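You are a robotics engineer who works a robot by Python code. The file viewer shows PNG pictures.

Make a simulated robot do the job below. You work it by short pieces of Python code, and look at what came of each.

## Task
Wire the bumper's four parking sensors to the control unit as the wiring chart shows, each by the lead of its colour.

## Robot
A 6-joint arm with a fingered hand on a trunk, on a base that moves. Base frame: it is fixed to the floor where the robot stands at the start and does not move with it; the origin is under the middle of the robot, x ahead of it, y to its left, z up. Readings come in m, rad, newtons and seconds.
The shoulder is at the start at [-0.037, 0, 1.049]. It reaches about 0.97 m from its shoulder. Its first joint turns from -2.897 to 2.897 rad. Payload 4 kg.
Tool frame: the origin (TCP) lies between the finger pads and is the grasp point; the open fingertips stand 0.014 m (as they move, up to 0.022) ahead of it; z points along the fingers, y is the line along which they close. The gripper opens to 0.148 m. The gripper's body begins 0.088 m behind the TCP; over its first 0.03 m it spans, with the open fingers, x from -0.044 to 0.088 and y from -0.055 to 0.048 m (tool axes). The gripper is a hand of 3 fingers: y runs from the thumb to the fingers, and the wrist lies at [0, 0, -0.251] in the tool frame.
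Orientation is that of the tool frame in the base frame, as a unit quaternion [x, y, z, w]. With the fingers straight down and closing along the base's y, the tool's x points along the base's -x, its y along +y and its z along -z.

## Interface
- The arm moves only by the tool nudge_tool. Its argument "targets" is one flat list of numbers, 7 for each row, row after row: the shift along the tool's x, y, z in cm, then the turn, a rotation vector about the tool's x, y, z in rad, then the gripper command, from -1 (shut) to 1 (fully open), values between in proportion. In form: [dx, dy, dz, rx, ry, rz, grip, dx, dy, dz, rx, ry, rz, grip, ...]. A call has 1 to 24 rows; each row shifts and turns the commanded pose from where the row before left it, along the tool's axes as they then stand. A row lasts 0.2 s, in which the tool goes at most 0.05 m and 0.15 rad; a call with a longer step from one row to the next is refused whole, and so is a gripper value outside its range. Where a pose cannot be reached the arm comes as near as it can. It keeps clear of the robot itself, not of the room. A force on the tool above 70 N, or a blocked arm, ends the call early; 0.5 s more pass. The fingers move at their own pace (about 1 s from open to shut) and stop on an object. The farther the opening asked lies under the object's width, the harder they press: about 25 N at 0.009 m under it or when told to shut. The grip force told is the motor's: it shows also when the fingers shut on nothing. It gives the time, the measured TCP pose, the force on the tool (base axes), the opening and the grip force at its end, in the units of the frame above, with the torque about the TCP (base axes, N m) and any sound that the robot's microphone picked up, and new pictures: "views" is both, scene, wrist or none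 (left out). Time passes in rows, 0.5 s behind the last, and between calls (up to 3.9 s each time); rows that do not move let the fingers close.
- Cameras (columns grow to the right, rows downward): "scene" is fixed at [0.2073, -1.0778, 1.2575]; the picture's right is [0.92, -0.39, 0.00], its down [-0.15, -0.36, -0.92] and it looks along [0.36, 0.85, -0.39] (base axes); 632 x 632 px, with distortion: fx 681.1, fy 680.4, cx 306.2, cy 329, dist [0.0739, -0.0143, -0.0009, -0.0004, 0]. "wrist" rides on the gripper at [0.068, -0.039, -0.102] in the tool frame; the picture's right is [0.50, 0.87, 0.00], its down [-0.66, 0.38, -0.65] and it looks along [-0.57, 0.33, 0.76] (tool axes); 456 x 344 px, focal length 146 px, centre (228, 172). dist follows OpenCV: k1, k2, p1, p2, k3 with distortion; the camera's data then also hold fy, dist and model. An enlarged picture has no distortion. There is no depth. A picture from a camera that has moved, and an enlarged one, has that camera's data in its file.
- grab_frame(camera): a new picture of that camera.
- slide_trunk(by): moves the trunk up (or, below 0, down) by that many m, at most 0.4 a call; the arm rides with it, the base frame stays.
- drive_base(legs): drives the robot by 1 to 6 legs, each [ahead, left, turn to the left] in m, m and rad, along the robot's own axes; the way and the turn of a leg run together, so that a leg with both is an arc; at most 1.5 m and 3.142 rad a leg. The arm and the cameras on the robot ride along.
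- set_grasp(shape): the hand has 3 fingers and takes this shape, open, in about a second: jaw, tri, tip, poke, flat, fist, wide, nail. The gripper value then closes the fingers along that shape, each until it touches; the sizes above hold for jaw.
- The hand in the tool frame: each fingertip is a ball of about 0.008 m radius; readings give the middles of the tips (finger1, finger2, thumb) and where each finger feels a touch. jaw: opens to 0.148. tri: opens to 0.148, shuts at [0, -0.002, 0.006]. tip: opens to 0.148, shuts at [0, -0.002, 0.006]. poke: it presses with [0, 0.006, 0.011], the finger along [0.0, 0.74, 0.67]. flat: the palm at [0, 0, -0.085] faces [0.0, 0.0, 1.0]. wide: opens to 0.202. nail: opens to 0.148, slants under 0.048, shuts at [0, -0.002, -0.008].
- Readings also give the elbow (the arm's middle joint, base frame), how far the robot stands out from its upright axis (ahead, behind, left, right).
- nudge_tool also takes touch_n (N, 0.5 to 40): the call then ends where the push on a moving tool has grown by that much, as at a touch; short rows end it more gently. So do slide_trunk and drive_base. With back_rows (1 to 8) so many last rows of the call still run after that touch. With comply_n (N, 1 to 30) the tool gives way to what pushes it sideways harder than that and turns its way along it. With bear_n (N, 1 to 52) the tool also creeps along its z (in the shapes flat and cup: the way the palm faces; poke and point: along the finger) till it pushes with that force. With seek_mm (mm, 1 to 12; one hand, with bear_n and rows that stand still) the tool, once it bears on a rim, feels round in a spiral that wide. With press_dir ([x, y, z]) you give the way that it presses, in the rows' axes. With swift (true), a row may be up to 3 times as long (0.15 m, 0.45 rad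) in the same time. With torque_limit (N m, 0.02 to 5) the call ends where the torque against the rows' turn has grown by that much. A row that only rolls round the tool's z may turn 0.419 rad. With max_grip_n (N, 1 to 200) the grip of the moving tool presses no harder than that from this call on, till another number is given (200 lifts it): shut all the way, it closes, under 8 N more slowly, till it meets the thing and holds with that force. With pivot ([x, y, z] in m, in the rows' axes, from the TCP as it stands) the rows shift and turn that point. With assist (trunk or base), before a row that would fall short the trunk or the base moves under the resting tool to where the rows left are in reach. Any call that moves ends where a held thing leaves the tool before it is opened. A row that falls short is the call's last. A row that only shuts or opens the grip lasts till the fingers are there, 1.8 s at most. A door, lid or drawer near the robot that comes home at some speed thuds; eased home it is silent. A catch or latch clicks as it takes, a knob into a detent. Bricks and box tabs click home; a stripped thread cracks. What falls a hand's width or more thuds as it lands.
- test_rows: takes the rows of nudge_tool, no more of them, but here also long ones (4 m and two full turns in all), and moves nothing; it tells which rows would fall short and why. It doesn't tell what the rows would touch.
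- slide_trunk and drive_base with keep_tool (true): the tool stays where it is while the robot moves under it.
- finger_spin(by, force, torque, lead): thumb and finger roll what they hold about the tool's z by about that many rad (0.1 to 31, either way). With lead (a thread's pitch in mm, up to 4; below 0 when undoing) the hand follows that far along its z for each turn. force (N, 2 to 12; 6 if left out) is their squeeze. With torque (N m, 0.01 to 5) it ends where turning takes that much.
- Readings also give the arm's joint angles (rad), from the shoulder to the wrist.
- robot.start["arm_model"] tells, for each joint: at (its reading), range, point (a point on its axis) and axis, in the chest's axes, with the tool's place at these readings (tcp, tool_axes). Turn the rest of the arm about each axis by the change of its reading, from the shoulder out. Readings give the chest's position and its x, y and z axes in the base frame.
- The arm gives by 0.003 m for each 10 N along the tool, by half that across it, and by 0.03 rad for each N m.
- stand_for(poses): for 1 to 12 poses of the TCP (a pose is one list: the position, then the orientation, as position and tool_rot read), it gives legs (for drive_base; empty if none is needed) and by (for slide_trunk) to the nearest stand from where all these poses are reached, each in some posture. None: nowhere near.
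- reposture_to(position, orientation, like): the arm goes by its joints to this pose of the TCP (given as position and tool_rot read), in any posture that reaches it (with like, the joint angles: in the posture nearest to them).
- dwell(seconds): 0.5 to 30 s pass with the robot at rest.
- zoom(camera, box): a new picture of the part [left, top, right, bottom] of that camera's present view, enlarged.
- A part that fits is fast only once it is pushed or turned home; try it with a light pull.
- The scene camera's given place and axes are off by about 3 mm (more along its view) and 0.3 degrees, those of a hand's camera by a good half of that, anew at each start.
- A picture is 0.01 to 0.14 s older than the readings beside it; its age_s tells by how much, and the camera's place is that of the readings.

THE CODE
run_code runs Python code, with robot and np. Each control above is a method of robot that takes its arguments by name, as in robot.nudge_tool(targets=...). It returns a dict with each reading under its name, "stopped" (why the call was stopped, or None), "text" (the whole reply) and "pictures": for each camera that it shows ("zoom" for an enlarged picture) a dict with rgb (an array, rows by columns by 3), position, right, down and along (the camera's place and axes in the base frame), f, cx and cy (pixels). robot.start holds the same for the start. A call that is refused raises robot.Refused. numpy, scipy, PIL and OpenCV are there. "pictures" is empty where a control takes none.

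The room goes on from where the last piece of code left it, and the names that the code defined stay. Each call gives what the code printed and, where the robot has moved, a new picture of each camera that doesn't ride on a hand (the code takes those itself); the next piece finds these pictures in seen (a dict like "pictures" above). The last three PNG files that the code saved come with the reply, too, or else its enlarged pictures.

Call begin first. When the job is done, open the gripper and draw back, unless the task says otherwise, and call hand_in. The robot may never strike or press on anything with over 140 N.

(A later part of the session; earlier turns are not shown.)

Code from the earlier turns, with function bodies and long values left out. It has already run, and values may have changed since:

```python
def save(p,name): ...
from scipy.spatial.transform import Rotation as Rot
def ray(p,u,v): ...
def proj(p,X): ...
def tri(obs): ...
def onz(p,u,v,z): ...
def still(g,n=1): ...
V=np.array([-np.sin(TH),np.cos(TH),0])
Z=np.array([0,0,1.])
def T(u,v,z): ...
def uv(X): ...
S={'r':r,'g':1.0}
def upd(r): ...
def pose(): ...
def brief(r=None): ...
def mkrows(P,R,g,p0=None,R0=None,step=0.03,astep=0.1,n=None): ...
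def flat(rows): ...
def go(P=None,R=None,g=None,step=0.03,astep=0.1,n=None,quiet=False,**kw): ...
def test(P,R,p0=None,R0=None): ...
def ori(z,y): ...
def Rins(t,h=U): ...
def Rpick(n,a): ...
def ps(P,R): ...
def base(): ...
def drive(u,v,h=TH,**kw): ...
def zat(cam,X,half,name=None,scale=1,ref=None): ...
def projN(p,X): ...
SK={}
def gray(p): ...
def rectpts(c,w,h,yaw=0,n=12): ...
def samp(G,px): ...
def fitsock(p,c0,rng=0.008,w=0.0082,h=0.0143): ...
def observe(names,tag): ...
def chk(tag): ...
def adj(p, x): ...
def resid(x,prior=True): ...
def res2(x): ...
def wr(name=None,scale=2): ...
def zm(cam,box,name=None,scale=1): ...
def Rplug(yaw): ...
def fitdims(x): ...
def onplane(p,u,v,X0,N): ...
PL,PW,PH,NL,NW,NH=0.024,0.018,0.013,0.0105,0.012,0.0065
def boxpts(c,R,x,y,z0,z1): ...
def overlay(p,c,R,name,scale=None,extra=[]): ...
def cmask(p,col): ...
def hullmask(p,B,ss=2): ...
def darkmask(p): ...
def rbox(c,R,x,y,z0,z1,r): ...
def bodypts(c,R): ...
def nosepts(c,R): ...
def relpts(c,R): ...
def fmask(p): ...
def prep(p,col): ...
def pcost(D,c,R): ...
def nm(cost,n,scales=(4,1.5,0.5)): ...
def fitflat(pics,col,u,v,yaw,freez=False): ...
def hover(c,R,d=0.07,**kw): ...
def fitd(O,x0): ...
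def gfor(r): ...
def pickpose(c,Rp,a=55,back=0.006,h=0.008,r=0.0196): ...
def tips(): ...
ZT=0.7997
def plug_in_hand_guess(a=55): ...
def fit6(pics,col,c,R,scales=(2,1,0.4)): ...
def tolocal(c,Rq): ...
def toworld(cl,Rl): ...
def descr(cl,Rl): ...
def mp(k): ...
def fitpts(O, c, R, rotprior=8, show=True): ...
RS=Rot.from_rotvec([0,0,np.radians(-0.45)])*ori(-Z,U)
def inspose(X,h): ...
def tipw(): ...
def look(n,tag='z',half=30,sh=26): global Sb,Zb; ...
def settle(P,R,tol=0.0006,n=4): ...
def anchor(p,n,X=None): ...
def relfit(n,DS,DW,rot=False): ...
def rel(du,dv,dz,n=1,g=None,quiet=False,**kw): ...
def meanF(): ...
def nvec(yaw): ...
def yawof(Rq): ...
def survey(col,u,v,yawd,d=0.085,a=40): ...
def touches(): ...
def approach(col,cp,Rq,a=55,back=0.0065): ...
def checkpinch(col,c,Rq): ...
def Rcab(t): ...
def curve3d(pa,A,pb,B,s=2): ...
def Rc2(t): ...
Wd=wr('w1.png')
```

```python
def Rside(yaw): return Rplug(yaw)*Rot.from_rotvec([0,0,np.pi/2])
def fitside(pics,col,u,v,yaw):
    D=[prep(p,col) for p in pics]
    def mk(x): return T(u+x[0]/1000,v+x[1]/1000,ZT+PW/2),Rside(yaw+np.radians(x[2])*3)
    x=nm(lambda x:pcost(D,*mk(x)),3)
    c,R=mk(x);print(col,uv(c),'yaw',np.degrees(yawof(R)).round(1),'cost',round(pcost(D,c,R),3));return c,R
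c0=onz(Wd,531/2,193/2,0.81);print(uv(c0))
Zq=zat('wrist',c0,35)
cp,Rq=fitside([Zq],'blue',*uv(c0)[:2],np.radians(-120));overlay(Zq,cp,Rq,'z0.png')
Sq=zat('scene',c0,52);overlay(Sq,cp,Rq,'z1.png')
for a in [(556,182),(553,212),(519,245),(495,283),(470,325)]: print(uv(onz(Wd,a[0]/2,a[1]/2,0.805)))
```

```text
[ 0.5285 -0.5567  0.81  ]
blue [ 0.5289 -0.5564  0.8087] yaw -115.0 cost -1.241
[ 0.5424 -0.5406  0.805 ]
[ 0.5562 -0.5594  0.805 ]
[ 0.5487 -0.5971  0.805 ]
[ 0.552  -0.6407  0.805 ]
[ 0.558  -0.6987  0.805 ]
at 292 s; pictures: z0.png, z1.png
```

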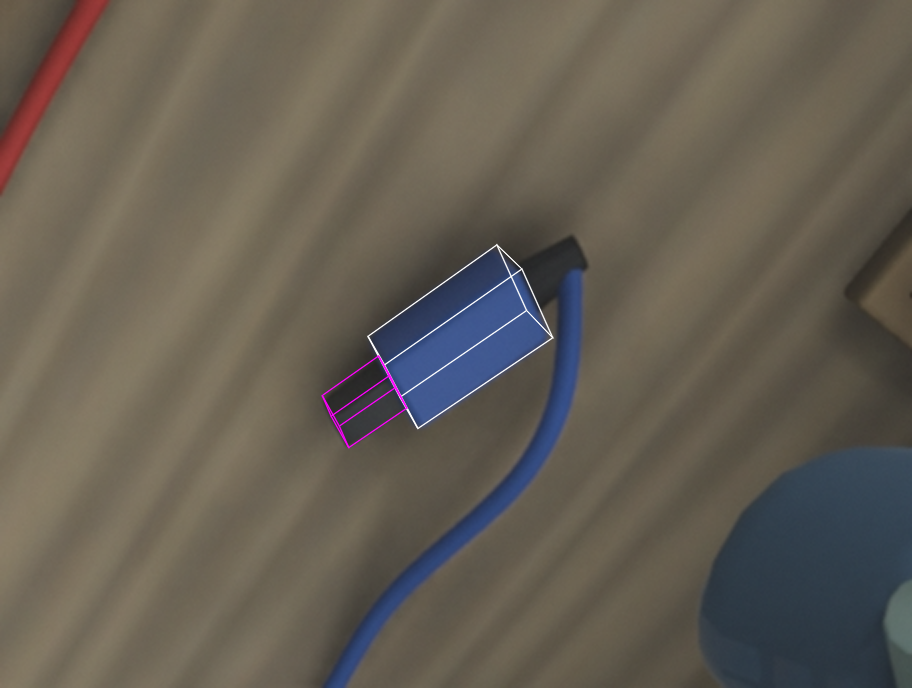

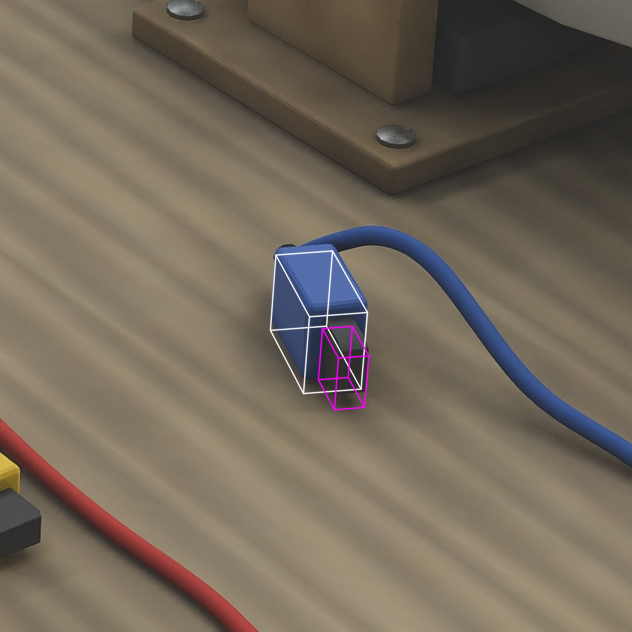

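```python
def Rvert(yd): return ori(-Z,nvec(np.radians(yd)))
Rg=Rvert(155);Pg=np.array([cp[0],cp[1],ZT+0.012+0.006])+Rg.apply([0,0.0,0])
go(Pg+[0,0,0.10],Rvert(80),g=gfor(0.023),quiet=True)
go(Pg+[0,0,0.035],Rg,quiet=True);brief()
Zq=zat('wrist',cp,40);cp,Rq=fitside([Zq],'blue',*uv(cp)[:2],yawof(Rq));overlay(Zq,cp,Rq,'z0.png')
Pg=np.array([cp[0],cp[1],ZT+0.012+0.006])
go(Pg,Rg,step=0.003,touch_n=3)
zat('scene',cp,52,'z1.png')
rel(0,0,0,5,g=-1,max_grip_n=6);print(S['r']['fingertips'])
zat('wrist',cp,45,'z2.png',2)
```

```text
t 298.6 uvz [ 0.5306 -0.5554  0.8499] F [0.6, 0.4, 0.1] mean None T [-0.01, 0.01, 0.03] w 0.0296 gf 0.1 stop None q [0.182, 0.284, 0.0, 2.08, 0.056, 0.597, -2.937]
blue [ 0.5269 -0.5545  0.8087] yaw -113.2 cost -0.764
t 301.3 uvz [ 0.5259 -0.5557  0.8208] F [-0.3, -1.3, -0.3] mean None T [0.0, -0.02, 0.02] w 0.0299 gf 0.0 stop None q [0.182, 0.346, 0.0, 2.103, 0.063, 0.515, -2.944]
   err mm [-0.7894 -1.3842  3.1   ] deg 0.26
t 303.2 uvz [ 0.5261 -0.5561  0.8211] F [-0.1, 0.2, -0.6] mean [-0.09, 0.2, 0.52] T [0.01, 0.05, 0.01] w 0.0122 gf 6.0 stop None q [0.182, 0.344, 0.0, 2.103, 0.065, 0.515, -2.944]
   > touch: [[0.0084, 0.0019, 0.0048], [-0.0077, 0.0046, 0.0054], [0.001, -0.0107, 0.0066]]
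   moved mm [ 0.2427 -0.348   0.3   ]
[[0.0086, 0.0068, 0.0047], [-0.011, 0.0084, 0.0066], [-0.0004, -0.0165, 0.0083]]
at 303 s; pictures: scene, z0.png, z1.png, z2.png
```

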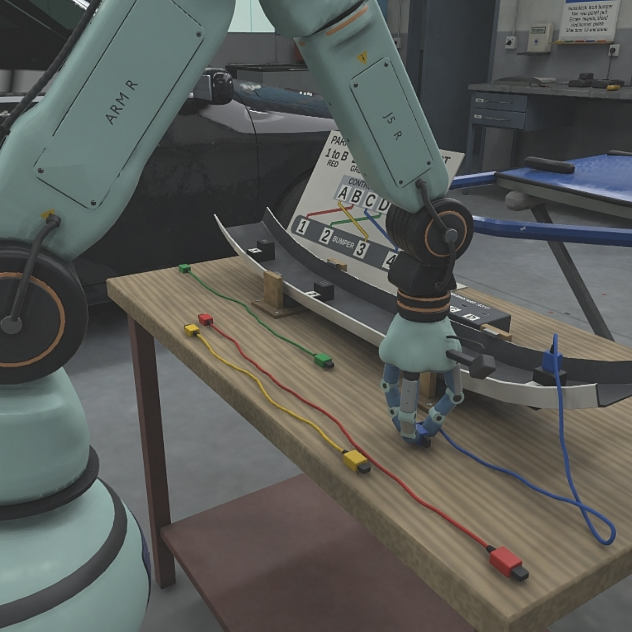

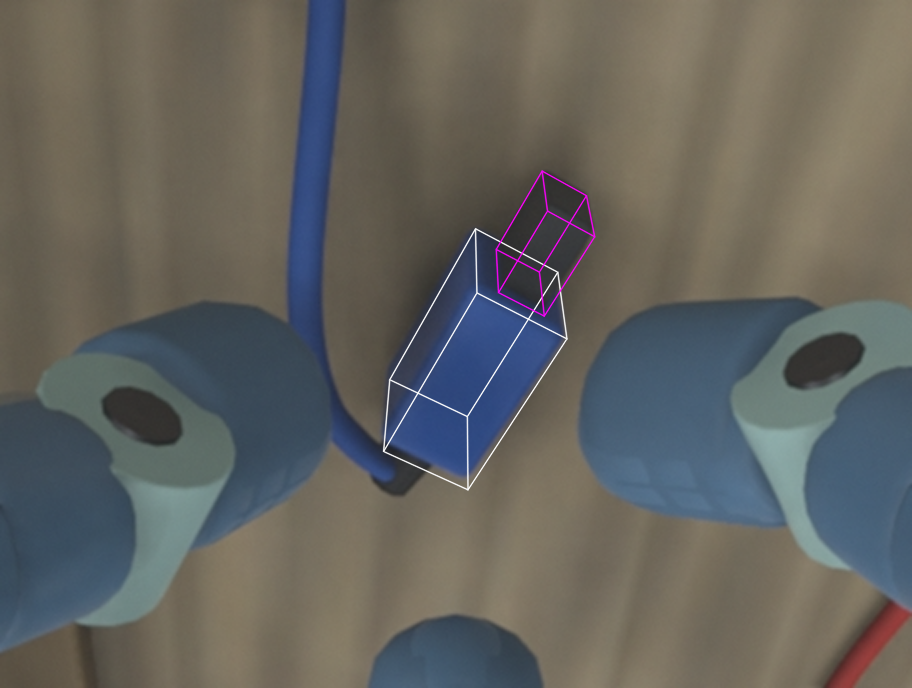

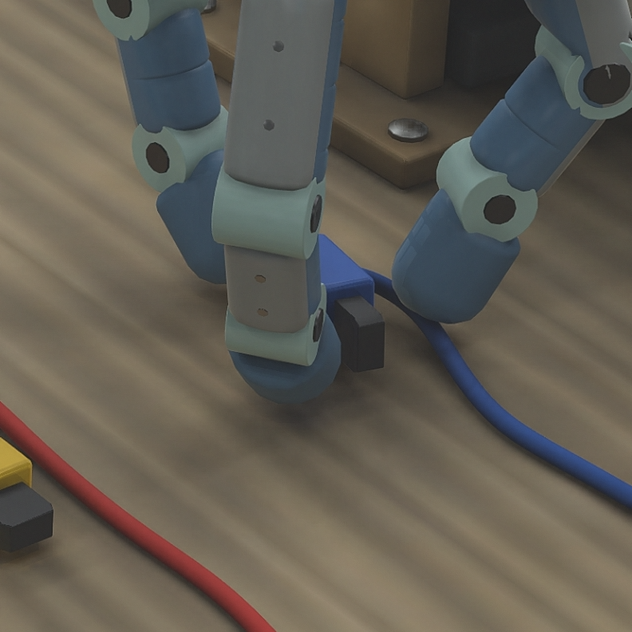

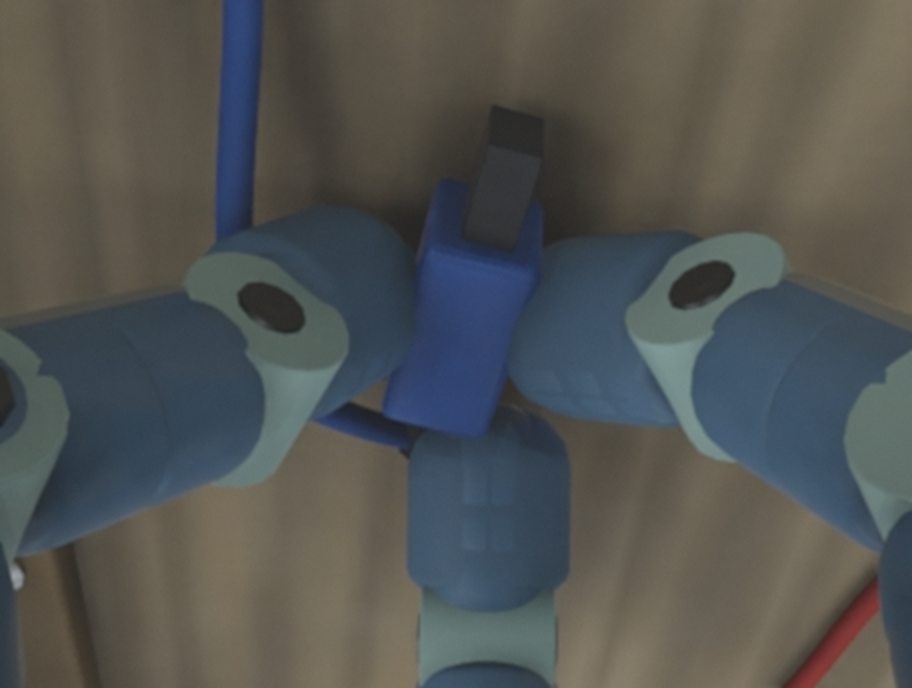

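```python
rel(0,0,10,3,quiet=True)
z0=pose()[0][2]
go(T(0.52,-0.53,z0),Rvert(85),step=0.01,astep=0.08,quiet=True)
go(T(0.515,-0.505,z0),Rvert(12),step=0.01,astep=0.08,quiet=True)
rel(0,0,-14,14,touch_n=1.5)
zat('scene',pose()[0],52,'z1.png')
rel(0,0,0,3,g=gfor(0.03),quiet=True)
rel(0,0,60,5,quiet=True)
c0=T(0.515,-0.505,0.808)
zat('scene',c0,70,'z0.png');Wd=wr('w.png')
```

```text
t 314.2 uvz [ 0.5135 -0.5047  0.8217] F [1.1, 0.6, 1.1] mean None T [0.02, 0.02, 0.01] w 0.0122 gf 5.8 stop stopped in row 10: the force on the tool changed by as much as was asked; the commanded pose now lies on the row's line, as far along as the tool got q [0.059, 0.312, 0.0, 2.162, 0.017, 0.483, -0.284]
   > touch: [[0.0076, 0.0016, 0.0056], [-0.0072, 0.0045, 0.0063], [0.0012, -0.011, 0.0054]]
   > stopped in row 10: the force on the tool changed by as much as was asked; the commanded pose now lies on the row's line, as far along as the tool got
   moved mm [-1.0897 -0.4153 -5.6   ]
at 317 s; pictures: scene, z1.png, z0.png, w.png
```

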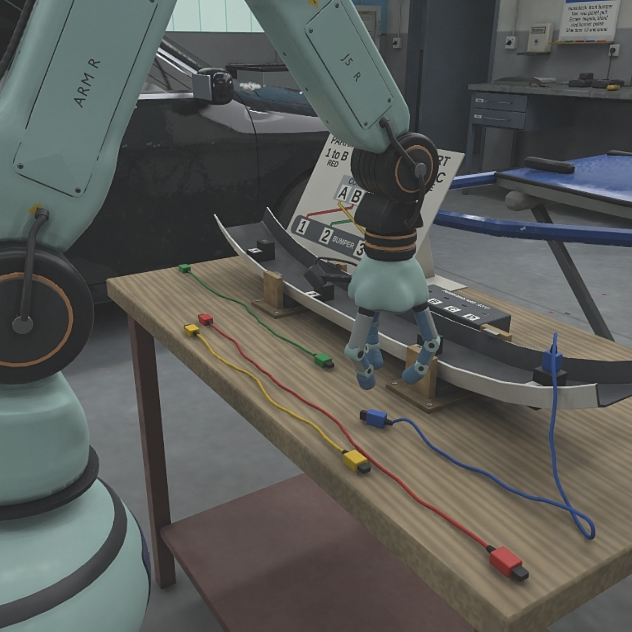

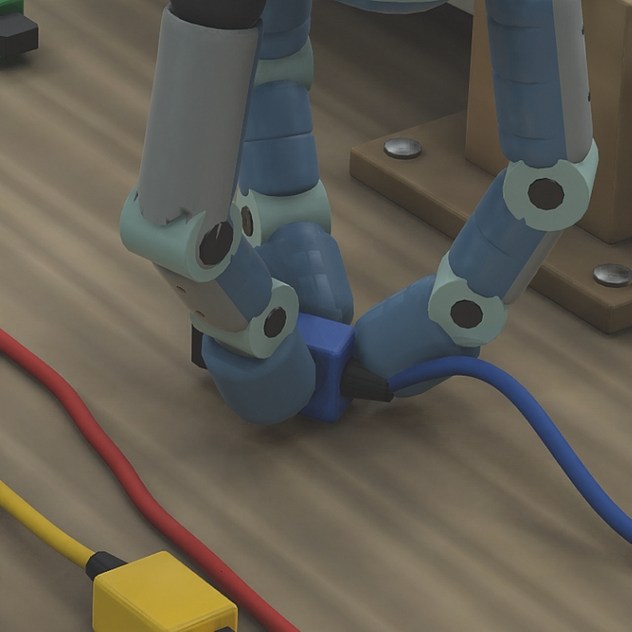

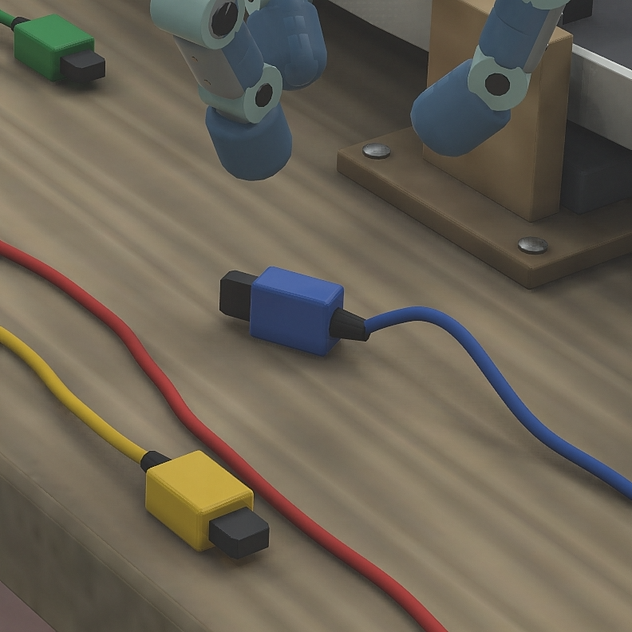

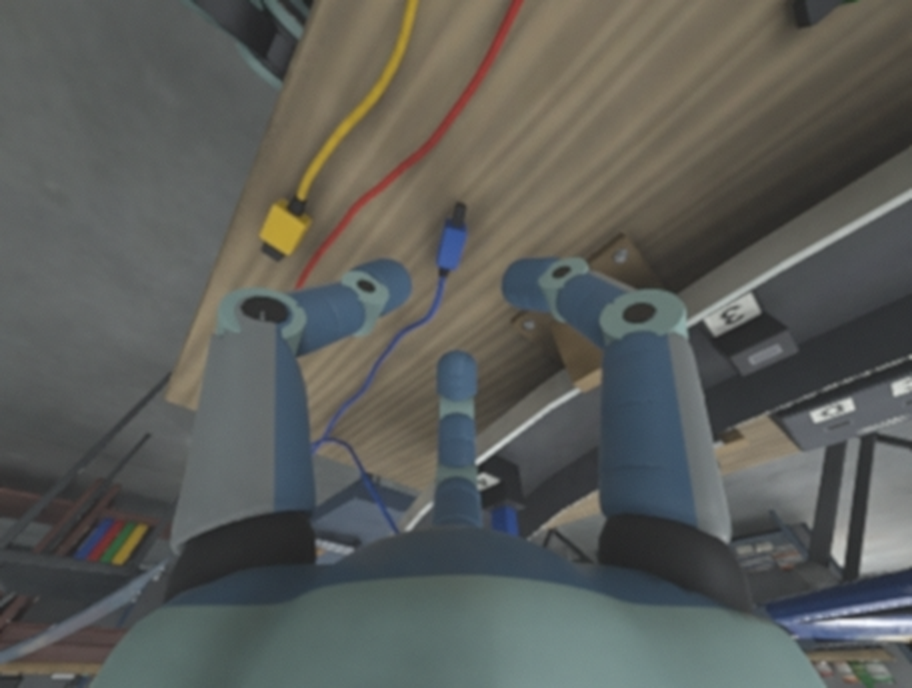

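```python
Zq=zat('wrist',c0,40);cp,Rq=fitside([Zq],'blue',0.512,-0.503,np.radians(115))
def regrasp(col,cp,Rq,yd,fit,target,yaw_t,h=0.011):
    Rg=Rvert(yd);Pg=np.array([cp[0],cp[1],ZT+h+0.006])
    go(Pg+[0,0,0.035],Rg,g=gfor(0.025),quiet=True)
    Zq=zat('wrist',cp,40);cp,Rq=fit([Zq],col,*uv(cp)[:2],yawof(Rq))
    Pg=np.array([cp[0],cp[1],ZT+h+0.006])
    go(Pg,Rg,step=0.003,touch_n=3,quiet=True)
    rel(0,0,0,6,g=-1,max_grip_n=6);print(S['r']['fingertips'])
    Zq=zat('wrist',cp,40);c2,R2=fit([Zq],col,*uv(cp)[:2],yawof(Rq));overlay(Zq,c2,R2,'z2.png')
    dy=(np.radians(yaw_t)-yawof(R2)+np.pi)%(2*np.pi)-np.pi
    P,R=pose();Q=Rot.from_rotvec([0,0,dy]);Pt=T(*target,P[2])+Q.apply((P-c2)*[1,1,0])
    rel(0,0,8,3,quiet=True)
    go(Pt+[0,0,0.008],Q*R,step=0.008,astep=0.08,quiet=True)
    rel(0,0,-14,14,touch_n=1.5,quiet=True)
    rel(0,0,0,3,g=gfor(0.03),quiet=True)
    rel(0,0,50,5,quiet=True)
    c0=T(*target,0.808);Zq=zat('wrist',c0,40);c,Rq=fit([Zq],col,*target,np.radians(yaw_t));overlay(Zq,c,Rq,'z1.png');return c,Rq
cp,Rq=regrasp('blue',cp,Rq,np.degrees(yawof(Rq))-90,fitside,(0.512,-0.495),86)
zat('scene',cp,70,'z0.png')
```

```text
blue [ 0.5087 -0.5025  0.8087] yaw 117.0 cost -0.989
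blue [ 0.5108 -0.5025  0.8087] yaw 116.9 cost -0.872
t 323.4 uvz [ 0.5112 -0.5036  0.8173] F [0.1, 0.6, -0.7] mean [0.04, 0.16, 0.0] T [0.03, 0.0, 0.0] w 0.0178 gf 4.1 stop None q [0.054, 0.314, 0.0, 2.173, 0.016, 0.473, -0.548]
   > touch: [[0.009, 0.0044, 0.0056], [-0.0097, 0.0005, 0.005], [-0.0006, -0.0109, 0.0057]]
   moved mm [-0.0985  0.0175  0.1   ]
[[0.0136, 0.0086, 0.0046], [-0.0108, 0.0081, 0.0046], [-0.0004, -0.0159, 0.0054]]
blue [ 0.5099 -0.5059  0.8087] yaw 109.2 cost -0.984
blue [ 0.5096 -0.4985  0.8087] yaw 84.7 cost -0.922
at 331 s; pictures: scene, z2.png, z1.png, z0.png
```

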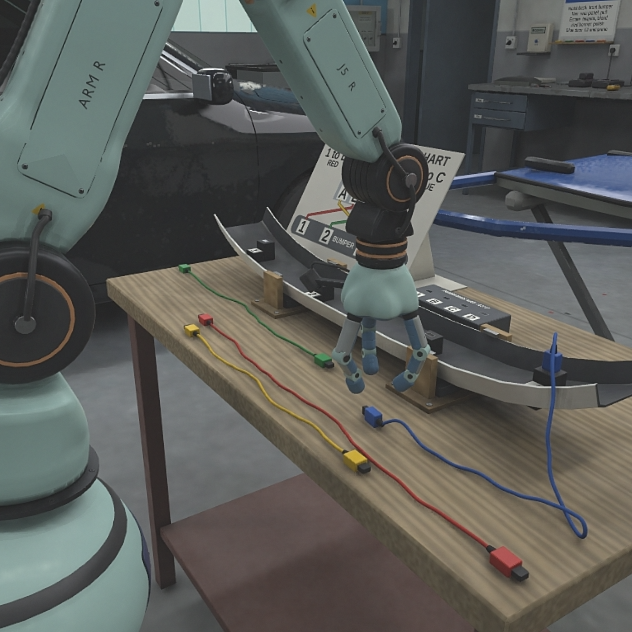

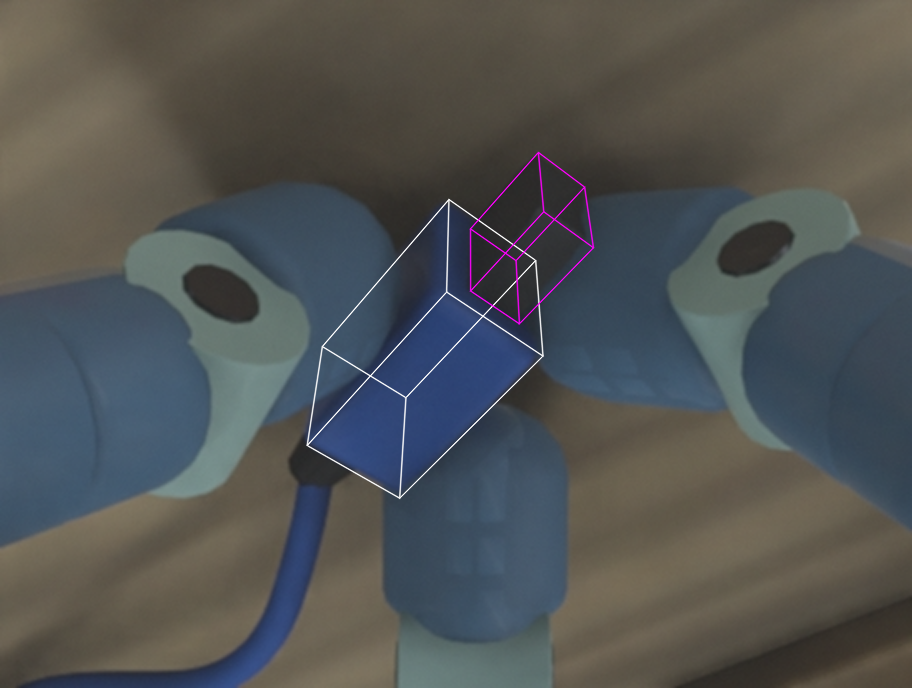

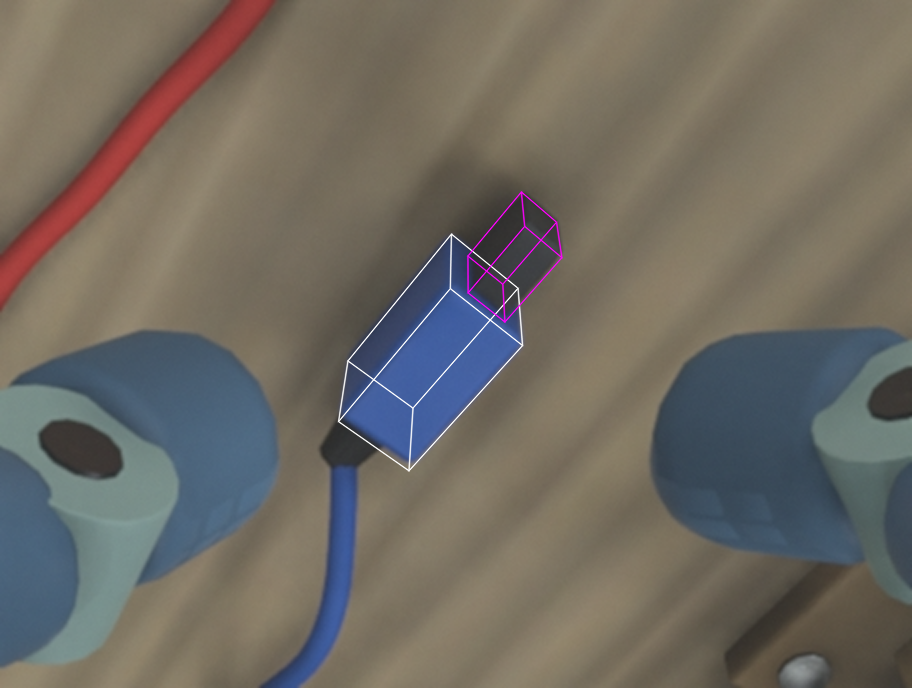

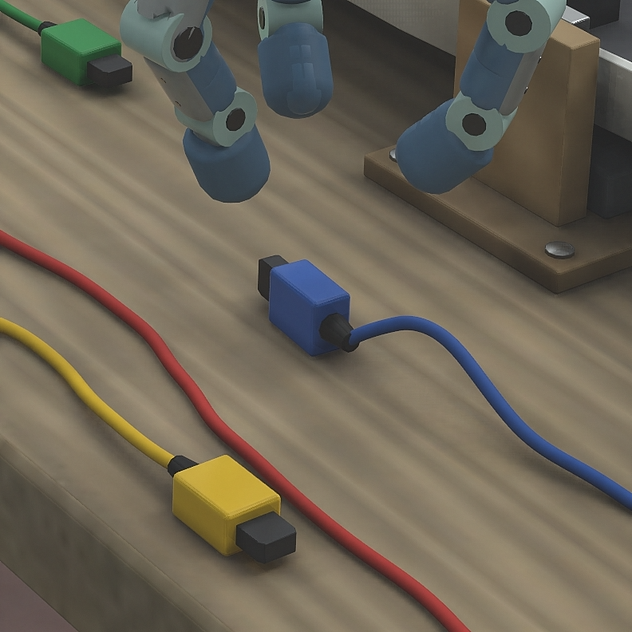

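```python
go(T(0.50,-0.52,0.98),Rins(0),quiet=True)
drive(0.2,-0.40)
def Rsi(t,h): return Rins(t,h)
Pp,Rr=pickpose(cp,Rq,a=55,back=0.005,h=0.009,r=0.019)
print(test(Pp,Rr));print(test(SK['C']+[0,0,0.09],Rins(25,-V)))
def approach2(col,cp,Rq,fit,a=55,back=0.0055,ro=0.021,rc=0.0175,hh=0.024):
    Pp,Rr=pickpose(cp,Rq,a=a,back=back,h=0.009,r=rc)
    go(Pp+[0,0,0.07],Rr,g=gfor(ro+0.004),step=0.02,quiet=True)
    go(Pp+[0,0,hh],Rr,step=0.008,quiet=True,touch_n=4)
    Zq=zat('wrist',cp,40);c,R2=fit([Zq],col,*uv(cp)[:2],yawof(Rq))
    c=(c*2+cp)/3;R2=Rot.from_rotvec([0,0,0.5*((yawof(R2)-yawof(Rq)+np.pi)%(2*np.pi)-np.pi)])*Rq
    Pp,Rr=pickpose(c,R2,a=a,back=back,h=0.009,r=rc)
    go(Pp+[0,0,0.010],Rr,g=gfor(ro+0.001),quiet=True,step=0.005)
    go(Pp+[0,0,-0.006],Rr,step=0.001,touch_n=3,quiet=True)
    print([uv(t) for t in tips()])
    return checkpinch(col,c,R2,fit)
def checkpinch(col,c,Rq,fit=fitflat):
    Zq=zat('wrist',c,40);c2,R3=fit([Zq],col,*uv(c)[:2],yawof(Rq))
    overlay(Zq,c2,R3,'z0.png',extra=tips())
    tp=tips();mid=(tp[0]+tp[1])/2;l=Rplug(yawof(R3)).inv().apply(mid-c2);print('pinch mid in plug frame mm (x, down, nose)',l*1000);return c2,R3
go(T(0.50,-0.52,0.96),Rpick(V,20),quiet=True)
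cp2,Rq2=approach2('blue',cp,Rq,fitside)
```

```text
t 334.0 uvz [ 0.557  -0.4401  0.9825] F [0.0, 0.1, -0.1] mean None T [0.0, 0.01, 0.01] w 0.0435 gf 0.0 stop None q [0.112, -0.019, 0.0, 2.058, 0.023, 0.925, -0.129]
base [ 0.2015 -0.4027] 9.511099399171666
every row is in reach
fingertips at the last pose, as now bent (base frame): [[0.615, -0.408, 0.804], [0.565, -0.413, 0.804], [0.588, -0.385, 0.841]]
every row is in reach
fingertips at the last pose, as now bent (base frame): [[0.884, -0.221, 0.948], [0.834, -0.23, 0.948], [0.852, -0.186, 0.929]]
blue [ 0.5095 -0.4971  0.8087] yaw 84.8 cost -0.735
t 345.8 uvz [ 0.5071 -0.4999  0.8193] F [0.9, 0.3, 3.0] mean None T [0.01, 0.01, 0.04] w 0.0283 gf 0.1 stop stopped in row 14: the force on the tool changed by as much as was asked; the commanded pose now lies on the row's line, as far along as the tool got q [0.737, 0.677, 0.0, 1.998, 0.855, 1.262, 0.201]
   > touch: [[0.0217, 0.0168, 0.011], [-0.0215, 0.0169, 0.0107], -]
   > stopped in row 14: the force on the tool changed by as much as was asked; the commanded pose now lies on the row's line, as far along as the tool got
   err mm [-2.4371  2.7174  5.991 ] deg 0.21
[array([ 0.5257, -0.5024,  0.8082]), array([ 0.4874, -0.5   ,  0.8081]), array([ 0.5089, -0.4823,  0.8339])]
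blue [ 0.5077 -0.4945  0.8087] yaw 84.3 cost -1.037
pinch mid in plug frame mm (x, down, nose) [-0.4794  0.5212 -6.7765]
at 346 s; pictures: scene, z0.png
```

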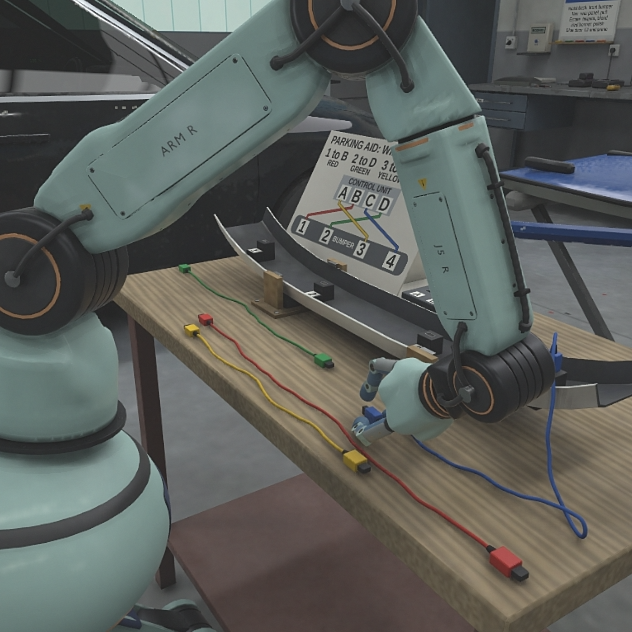

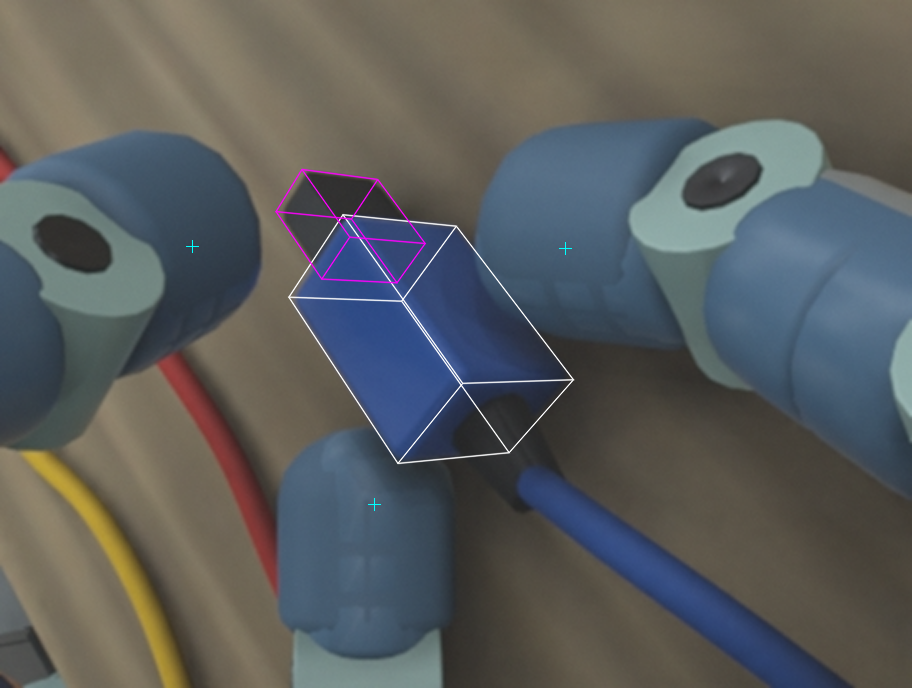

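```python
rel(0,0,0,8,g=-1,max_grip_n=14);print(S['r']['fingertips'])
Za=zat('wrist',cp2,32,'z1.png',2)
rel(0,0,25,5);print(S['r']['fingertips'])
Zb=zat('wrist',pose()[0],32,'z2.png',2)
for i in range(2):
    upd(robot.dwell(seconds=4));print(S['r']['fingertips'],touches(),S['r']['width'])
Zb=zat('wrist',pose()[0],32,'z0.png',2)
```

```text
t 348.5 uvz [ 0.5071 -0.4998  0.8191] F [0.0, 0.5, 0.0] mean [0.1, 0.18, 0.7] T [0.03, -0.02, -0.01] w 0.0081 gf 14.0 stop None q [0.735, 0.677, 0.0, 1.998, 0.857, 1.262, 0.201]
   > touch: [[0.006, 0.0046, 0.0065], [-0.0068, 0.0064, 0.0062], [0.0008, -0.0041, 0.0069]]
   moved mm [ 0.0175  0.0985 -0.2   ]
[[0.0113, 0.0058, 0.0058], [-0.0123, 0.0059, 0.0059], [-0.0003, -0.0086, 0.0057]]
t 350.0 uvz [ 0.5082 -0.5017  0.8459] F [0.6, 0.5, -0.6] mean None T [-0.01, 0.0, 0.01] w 0.0071 gf 14.0 stop None q [0.744, 0.616, 0.0, 2.011, 0.838, 1.297, 0.236]
   > touch: [[0.0061, 0.0055, 0.0062], [-0.0073, 0.0061, 0.0059], [-0.0002, -0.0025, 0.0069]]
   moved mm [ 1.0802 -1.9192 26.8   ]
[[0.0108, 0.0059, 0.0055], [-0.0116, 0.0074, 0.0069], [0.0, -0.0074, 0.0044]]
[[0.0108, 0.0059, 0.0055], [-0.0116, 0.0074, 0.0069], [0.0, -0.0074, 0.0044]] touch: [[0.0062, 0.0066, 0.0062], [-0.0065, 0.0068, 0.0063], [-0.0001, -0.0024, 0.0076]] 0.0068
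[[0.0108, 0.0059, 0.0055], [-0.0116, 0.0074, 0.0069], [0.0, -0.0074, 0.0044]] touch: [[0.0063, 0.0054, 0.0061], [-0.0064, 0.0073, 0.006], [0.0005, -0.0018, 0.0075]] 0.0071
at 358 s; pictures: scene, z1.png, z2.png, z0.png
```

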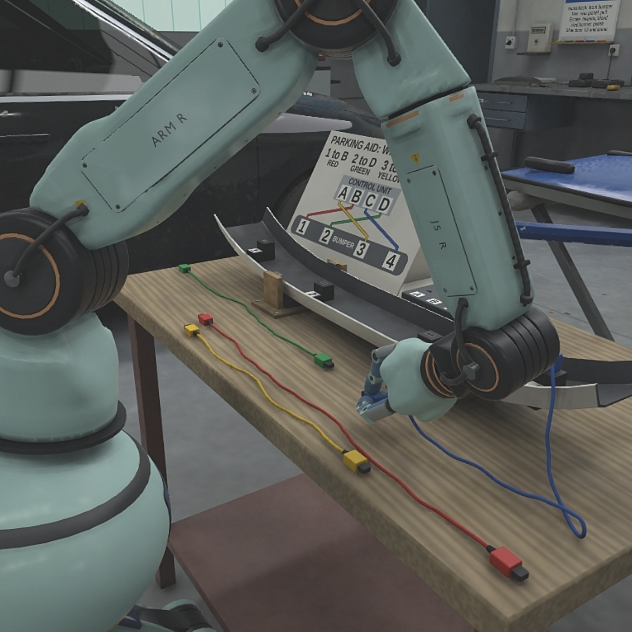

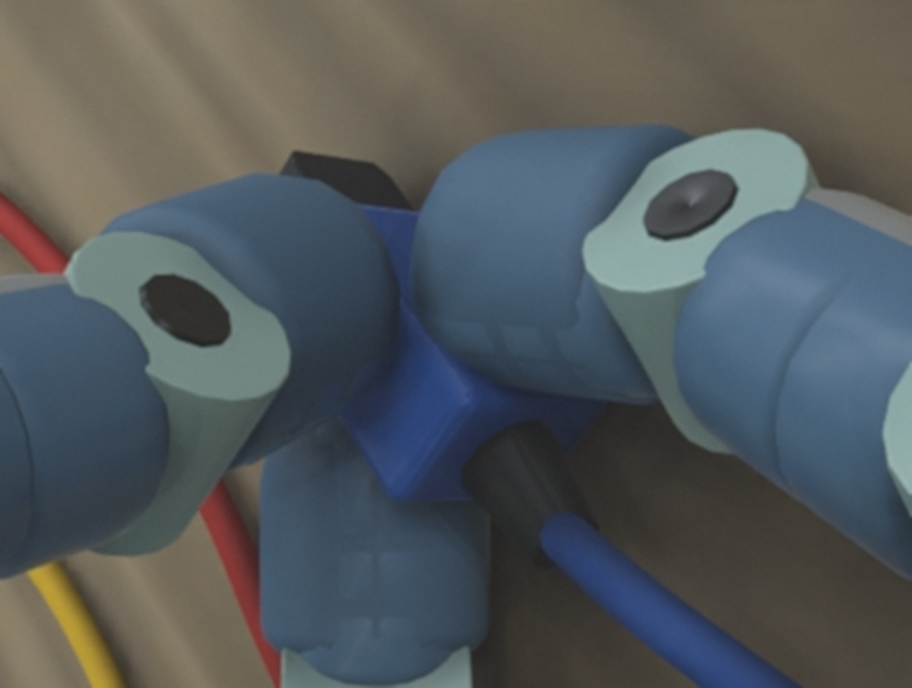

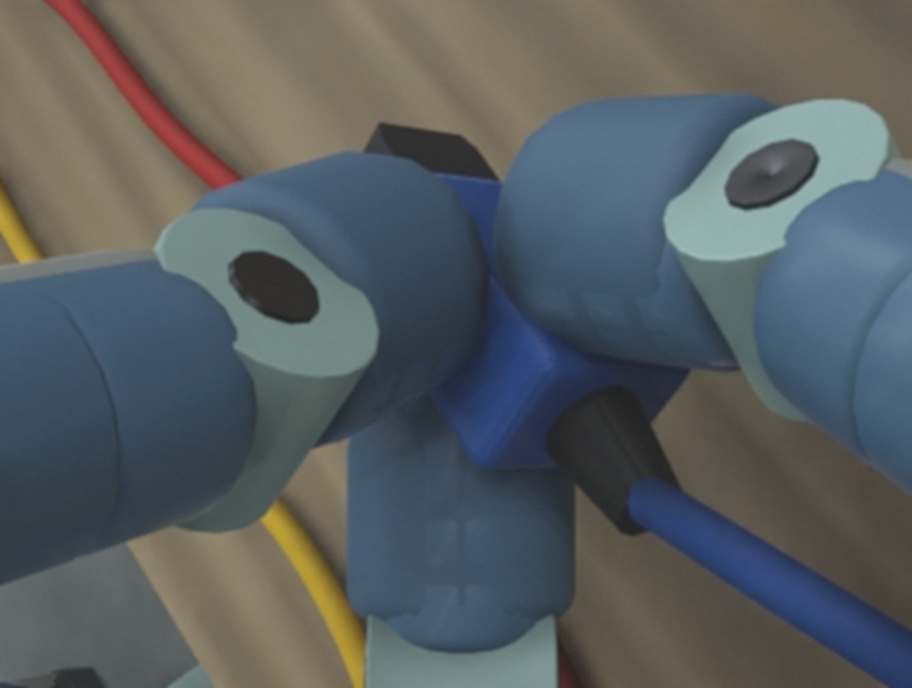

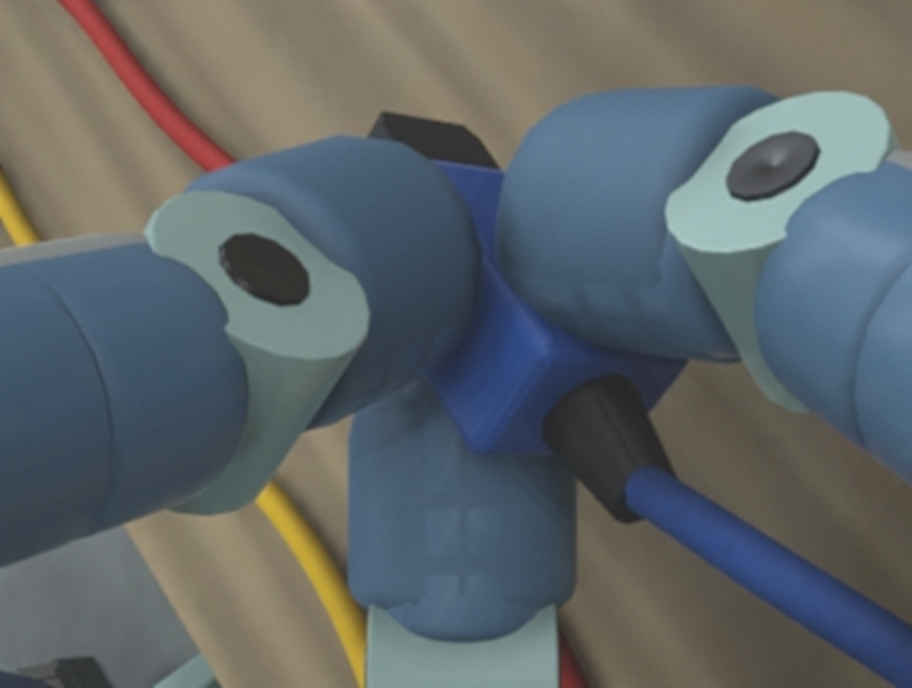

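```python
def path(L,step=0.012,astep=0.06,**kw):
    for P,R in L:
        r=go(P,R,step=step,astep=astep,quiet=True,**kw)
        if r['stopped'] or 'out of reach' in r['text']: brief();return False
    brief();print(S['r']['fingertips']);return True
path([(T(0.52,-0.49,0.97),Rpick(V,35)),(T(0.62,-0.44,1.02),Rins(0,-V)),(T(0.79,-0.37,1.0),Rins(28,-V)),(SK['C']+T(0,-0.012,0.085),Rins(30,-V))])
wr('w.png');zm('scene',[330,170,632,472],'z0.png');Sb=zat('scene',pose()[0]-[0,0,0.01],30,'z1.png')
```

```text
t 368.5 uvz [ 0.8056 -0.3653  0.9408] F [-0.3, 0.7, -0.3] mean None T [0.03, 0.01, 0.0] w 0.0075 gf 13.8 stop None q [-0.26, 0.763, 0.0, 0.977, -0.555, 1.405, 1.967]
   > touch: [[0.0058, 0.0056, 0.006], [-0.0073, 0.0051, 0.0053], [0.0004, -0.0024, 0.0054]]
[[0.0112, 0.0038, 0.0051], [-0.0122, 0.0051, 0.0065], [0.0, -0.0074, 0.0044]]
at 368 s; pictures: scene, w.png, z0.png, z1.png
```

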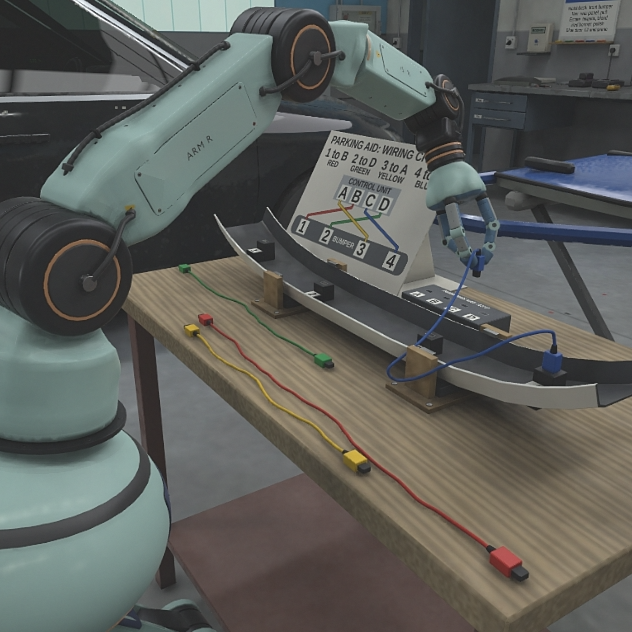

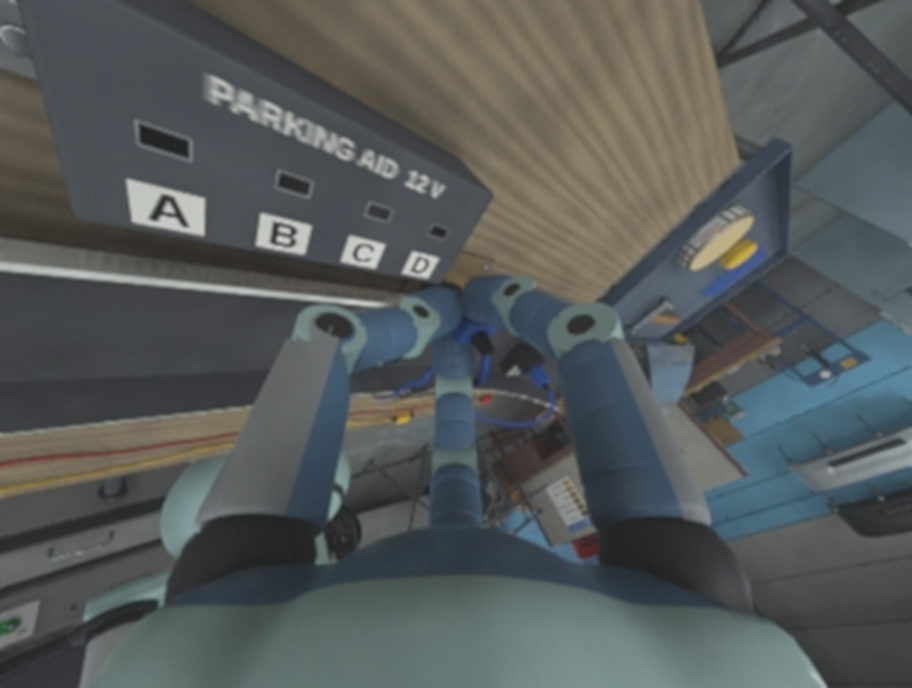

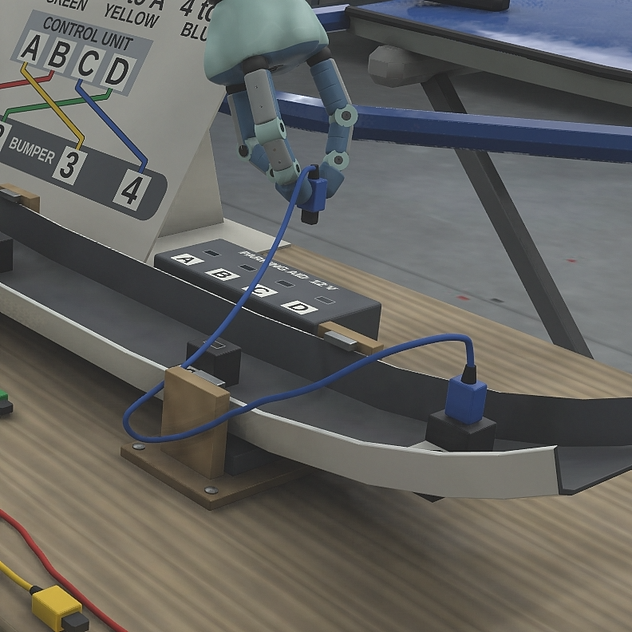

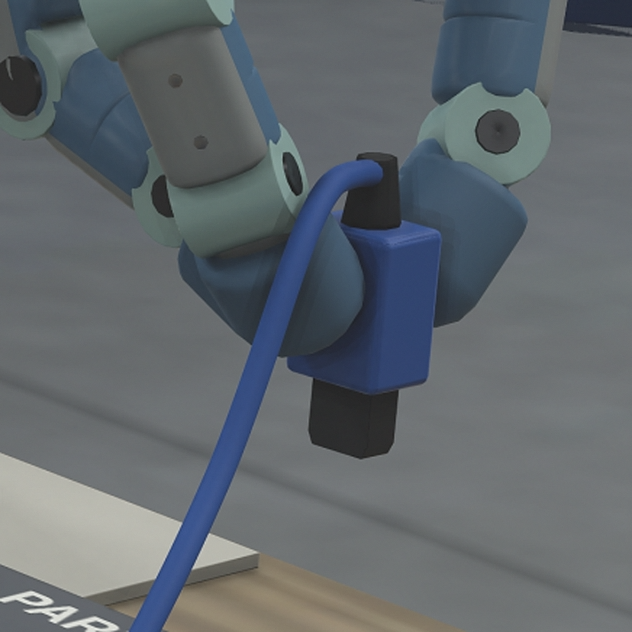

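```python
P,R=pose()
O=[(Sb,1,{'b--':(386,237),'b-+':(441,232),'f--':(375,393),'f-+':(427,381),'f+-':(288,366),'t--':(360,459),'t-+':(388,454),'t+-':(313,445),'relend':(378,156)},1)]
cg=P+R.apply([0,0.007,0.013])
c3,R3,so=fitpts(O,cg,RS)
Zb=zat('wrist',c3,30);overlay(Zb,c3,R3,'z0.png');overlay(Zb,None,R3,'z1.png');overlay(Sb,c3+so,R3,'z2.png')
```

```text
res mm [ 0.2  0.3  0.  -0.2 -0.3 -0.1 -0.1  0.3  0.1  0.3  0.1 -0.   0.1 -0.  -0.1 -0.1 -0.  -0.2] scene off [-0.0311  0.4055  0.4563]
local c [-0.0002  0.0063  0.0093] nose [-0.0371 -0.4478  0.8933] angle from z 26.6 x [ 0.0098 -0.8941 -0.4478] tip [-0.001  -0.004   0.0298]
nose world [-0.0417 -0.0544 -0.9976] x [ 0.013   0.9984 -0.0549]
at 368 s; pictures: z0.png, z1.png, z2.png
```

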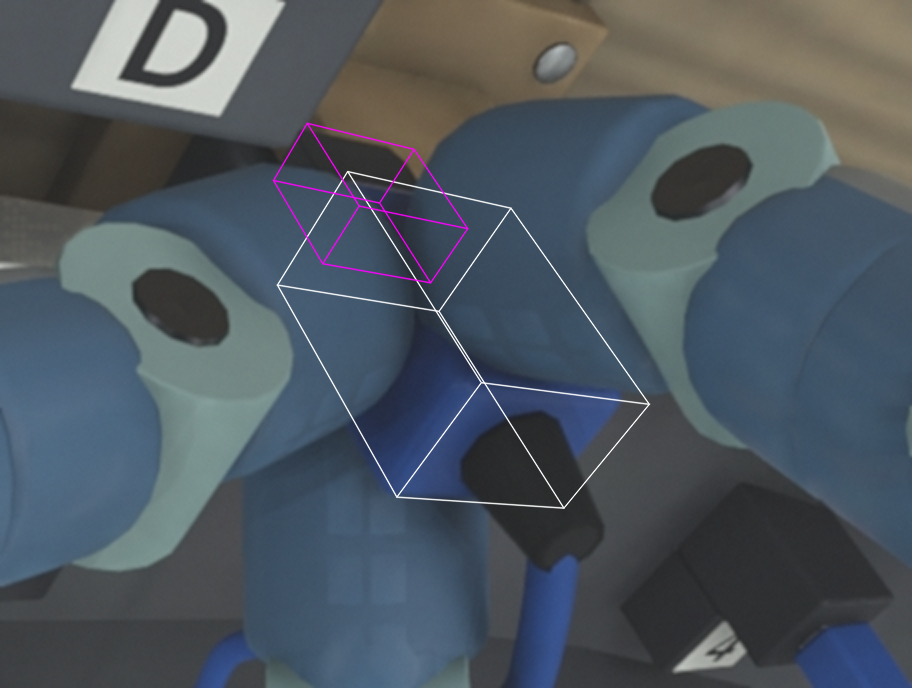

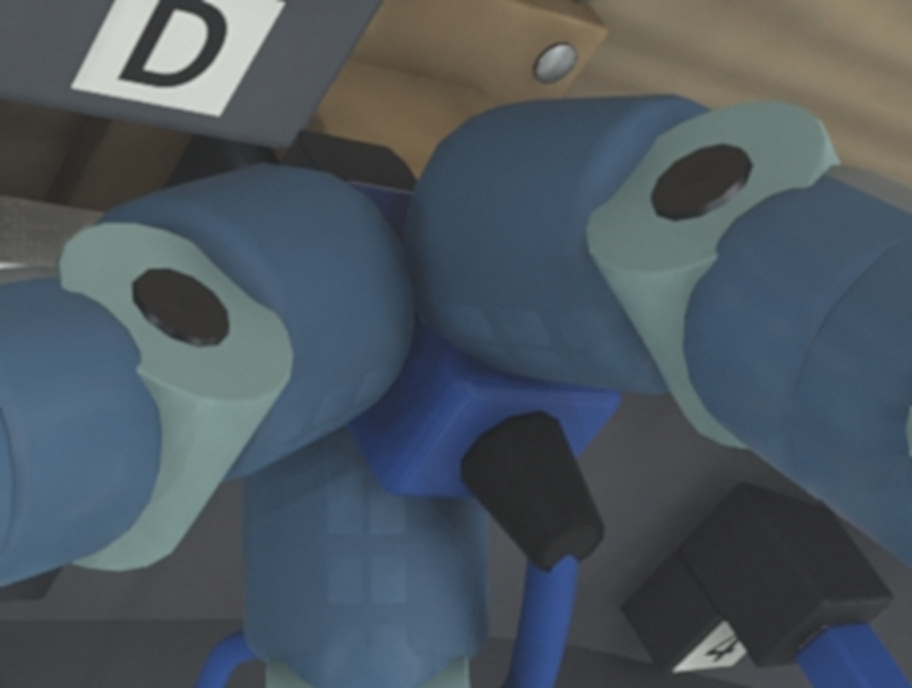

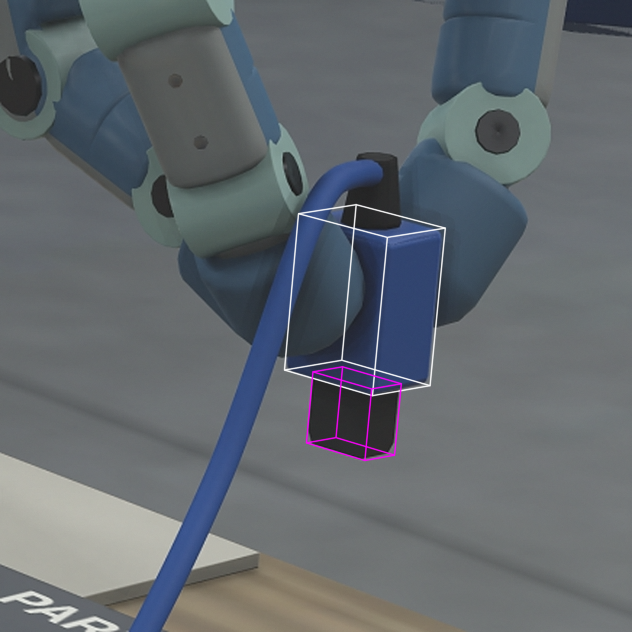

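```python
O.append((Zb,2,{'b+-':(394,492),'b++':(470,382),'b-+':(620,395),'relend':(569,541),'t++':(304,132),'t-+':(386,147)},0))
c3,R3,so=fitpts(O,c3,R3);cl,Rl=tolocal(c3,R3)
def look(n,half=30,sh=26,keys=('t++','t-+','t--','t+-')):
    c,Rq=toworld(cl,Rl);m=(tipw()+SK[n])/2+[0,0,0.008]
    global Zb,Sb
    Zb=zat('wrist',(c+SK[n])/2,half);Sb=zat('scene',m,sh)
    def bright(p):
        q=dict(p);q['rgb']=(255*(p['rgb']/255.)**0.65).astype(np.uint8);return q
    overlay(bright(Zb),None,Rq,'z0.png');overlay(bright(Sb),None,Rq,'z1.png')
    print('tip-socket mm (by readings)',uv(tipw()-SK[n])*1000)
    for nm_,p,s_ in(('wrist',Zb,2),('scene',Sb,1)):
        X,s=fitsock(p,SK[n],rng=0.005,w=0.0079,h=0.0138);print(nm_,'socket seen off',uv(X-SK[n])*1000,round(s,1),'at px',(proj(p,X)*s_).round(),{k:tuple((proj(p,c+Rq.apply(mp(k)))*s_).round().astype(int).tolist()) for k in keys})
go(*inspose(SK['C'],0.025),step=0.008,astep=0.04,quiet=True)
go(*inspose(SK['C'],0.010),step=0.004,touch_n=3)
look('C')
```

```text
res mm [ 0.3  0.4  0.1 -0.2 -0.3 -0.  -0.1  0.3 -0.   0.2  0.1 -0.   0.  -0.1 -0.3 -0.2  0.1 -0.2 -0.4 -0.4 -0.4  0.1  0.2  0.3  0.2  0.  -0.1 -0.2  0.5  0.1] scene off [0.65   0.4772 3.1078]
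local c [-0.002   0.0062  0.0117] nose [-0.0327 -0.4578  0.8885] angle from z 27.3 x [-0.0025 -0.8889 -0.4581] tip [-0.0028 -0.0043  0.0322]
nose world [-0.0373 -0.0433 -0.9984] x [ 0.0008  0.9991 -0.0434]
t 371.1 uvz [ 0.8101 -0.3446  0.897 ] F [-1.1, 0.5, -0.3] mean None T [0.02, -0.02, 0.0] w 0.0075 gf 13.9 stop None q [-0.274, 0.792, 0.0, 1.031, -0.531, 1.292, 2.046]
   > touch: [[0.0059, 0.0034, 0.0059], [-0.0074, 0.0046, 0.0066], [-0.0005, -0.0012, 0.0055]]
   err mm [ 1.858   0.9576 -0.9352] deg 0.5
tip-socket mm (by readings) [2.1143 0.8371 8.9808]
wrist socket seen off [-0.5889  0.0154  0.    ] 51.1 at px [381. 255.] {'t++': (395, 253), 't-+': (482, 273), 't--': (452, 323), 't+-': (365, 305)}
scene socket seen off [0.373  0.1177 0.    ] 46.8 at px [309. 409.] {'t++': (310, 327), 't-+': (364, 350), 't--': (332, 358), 't+-': (279, 335)}
at 371 s; pictures: scene, z0.png, z1.png
```

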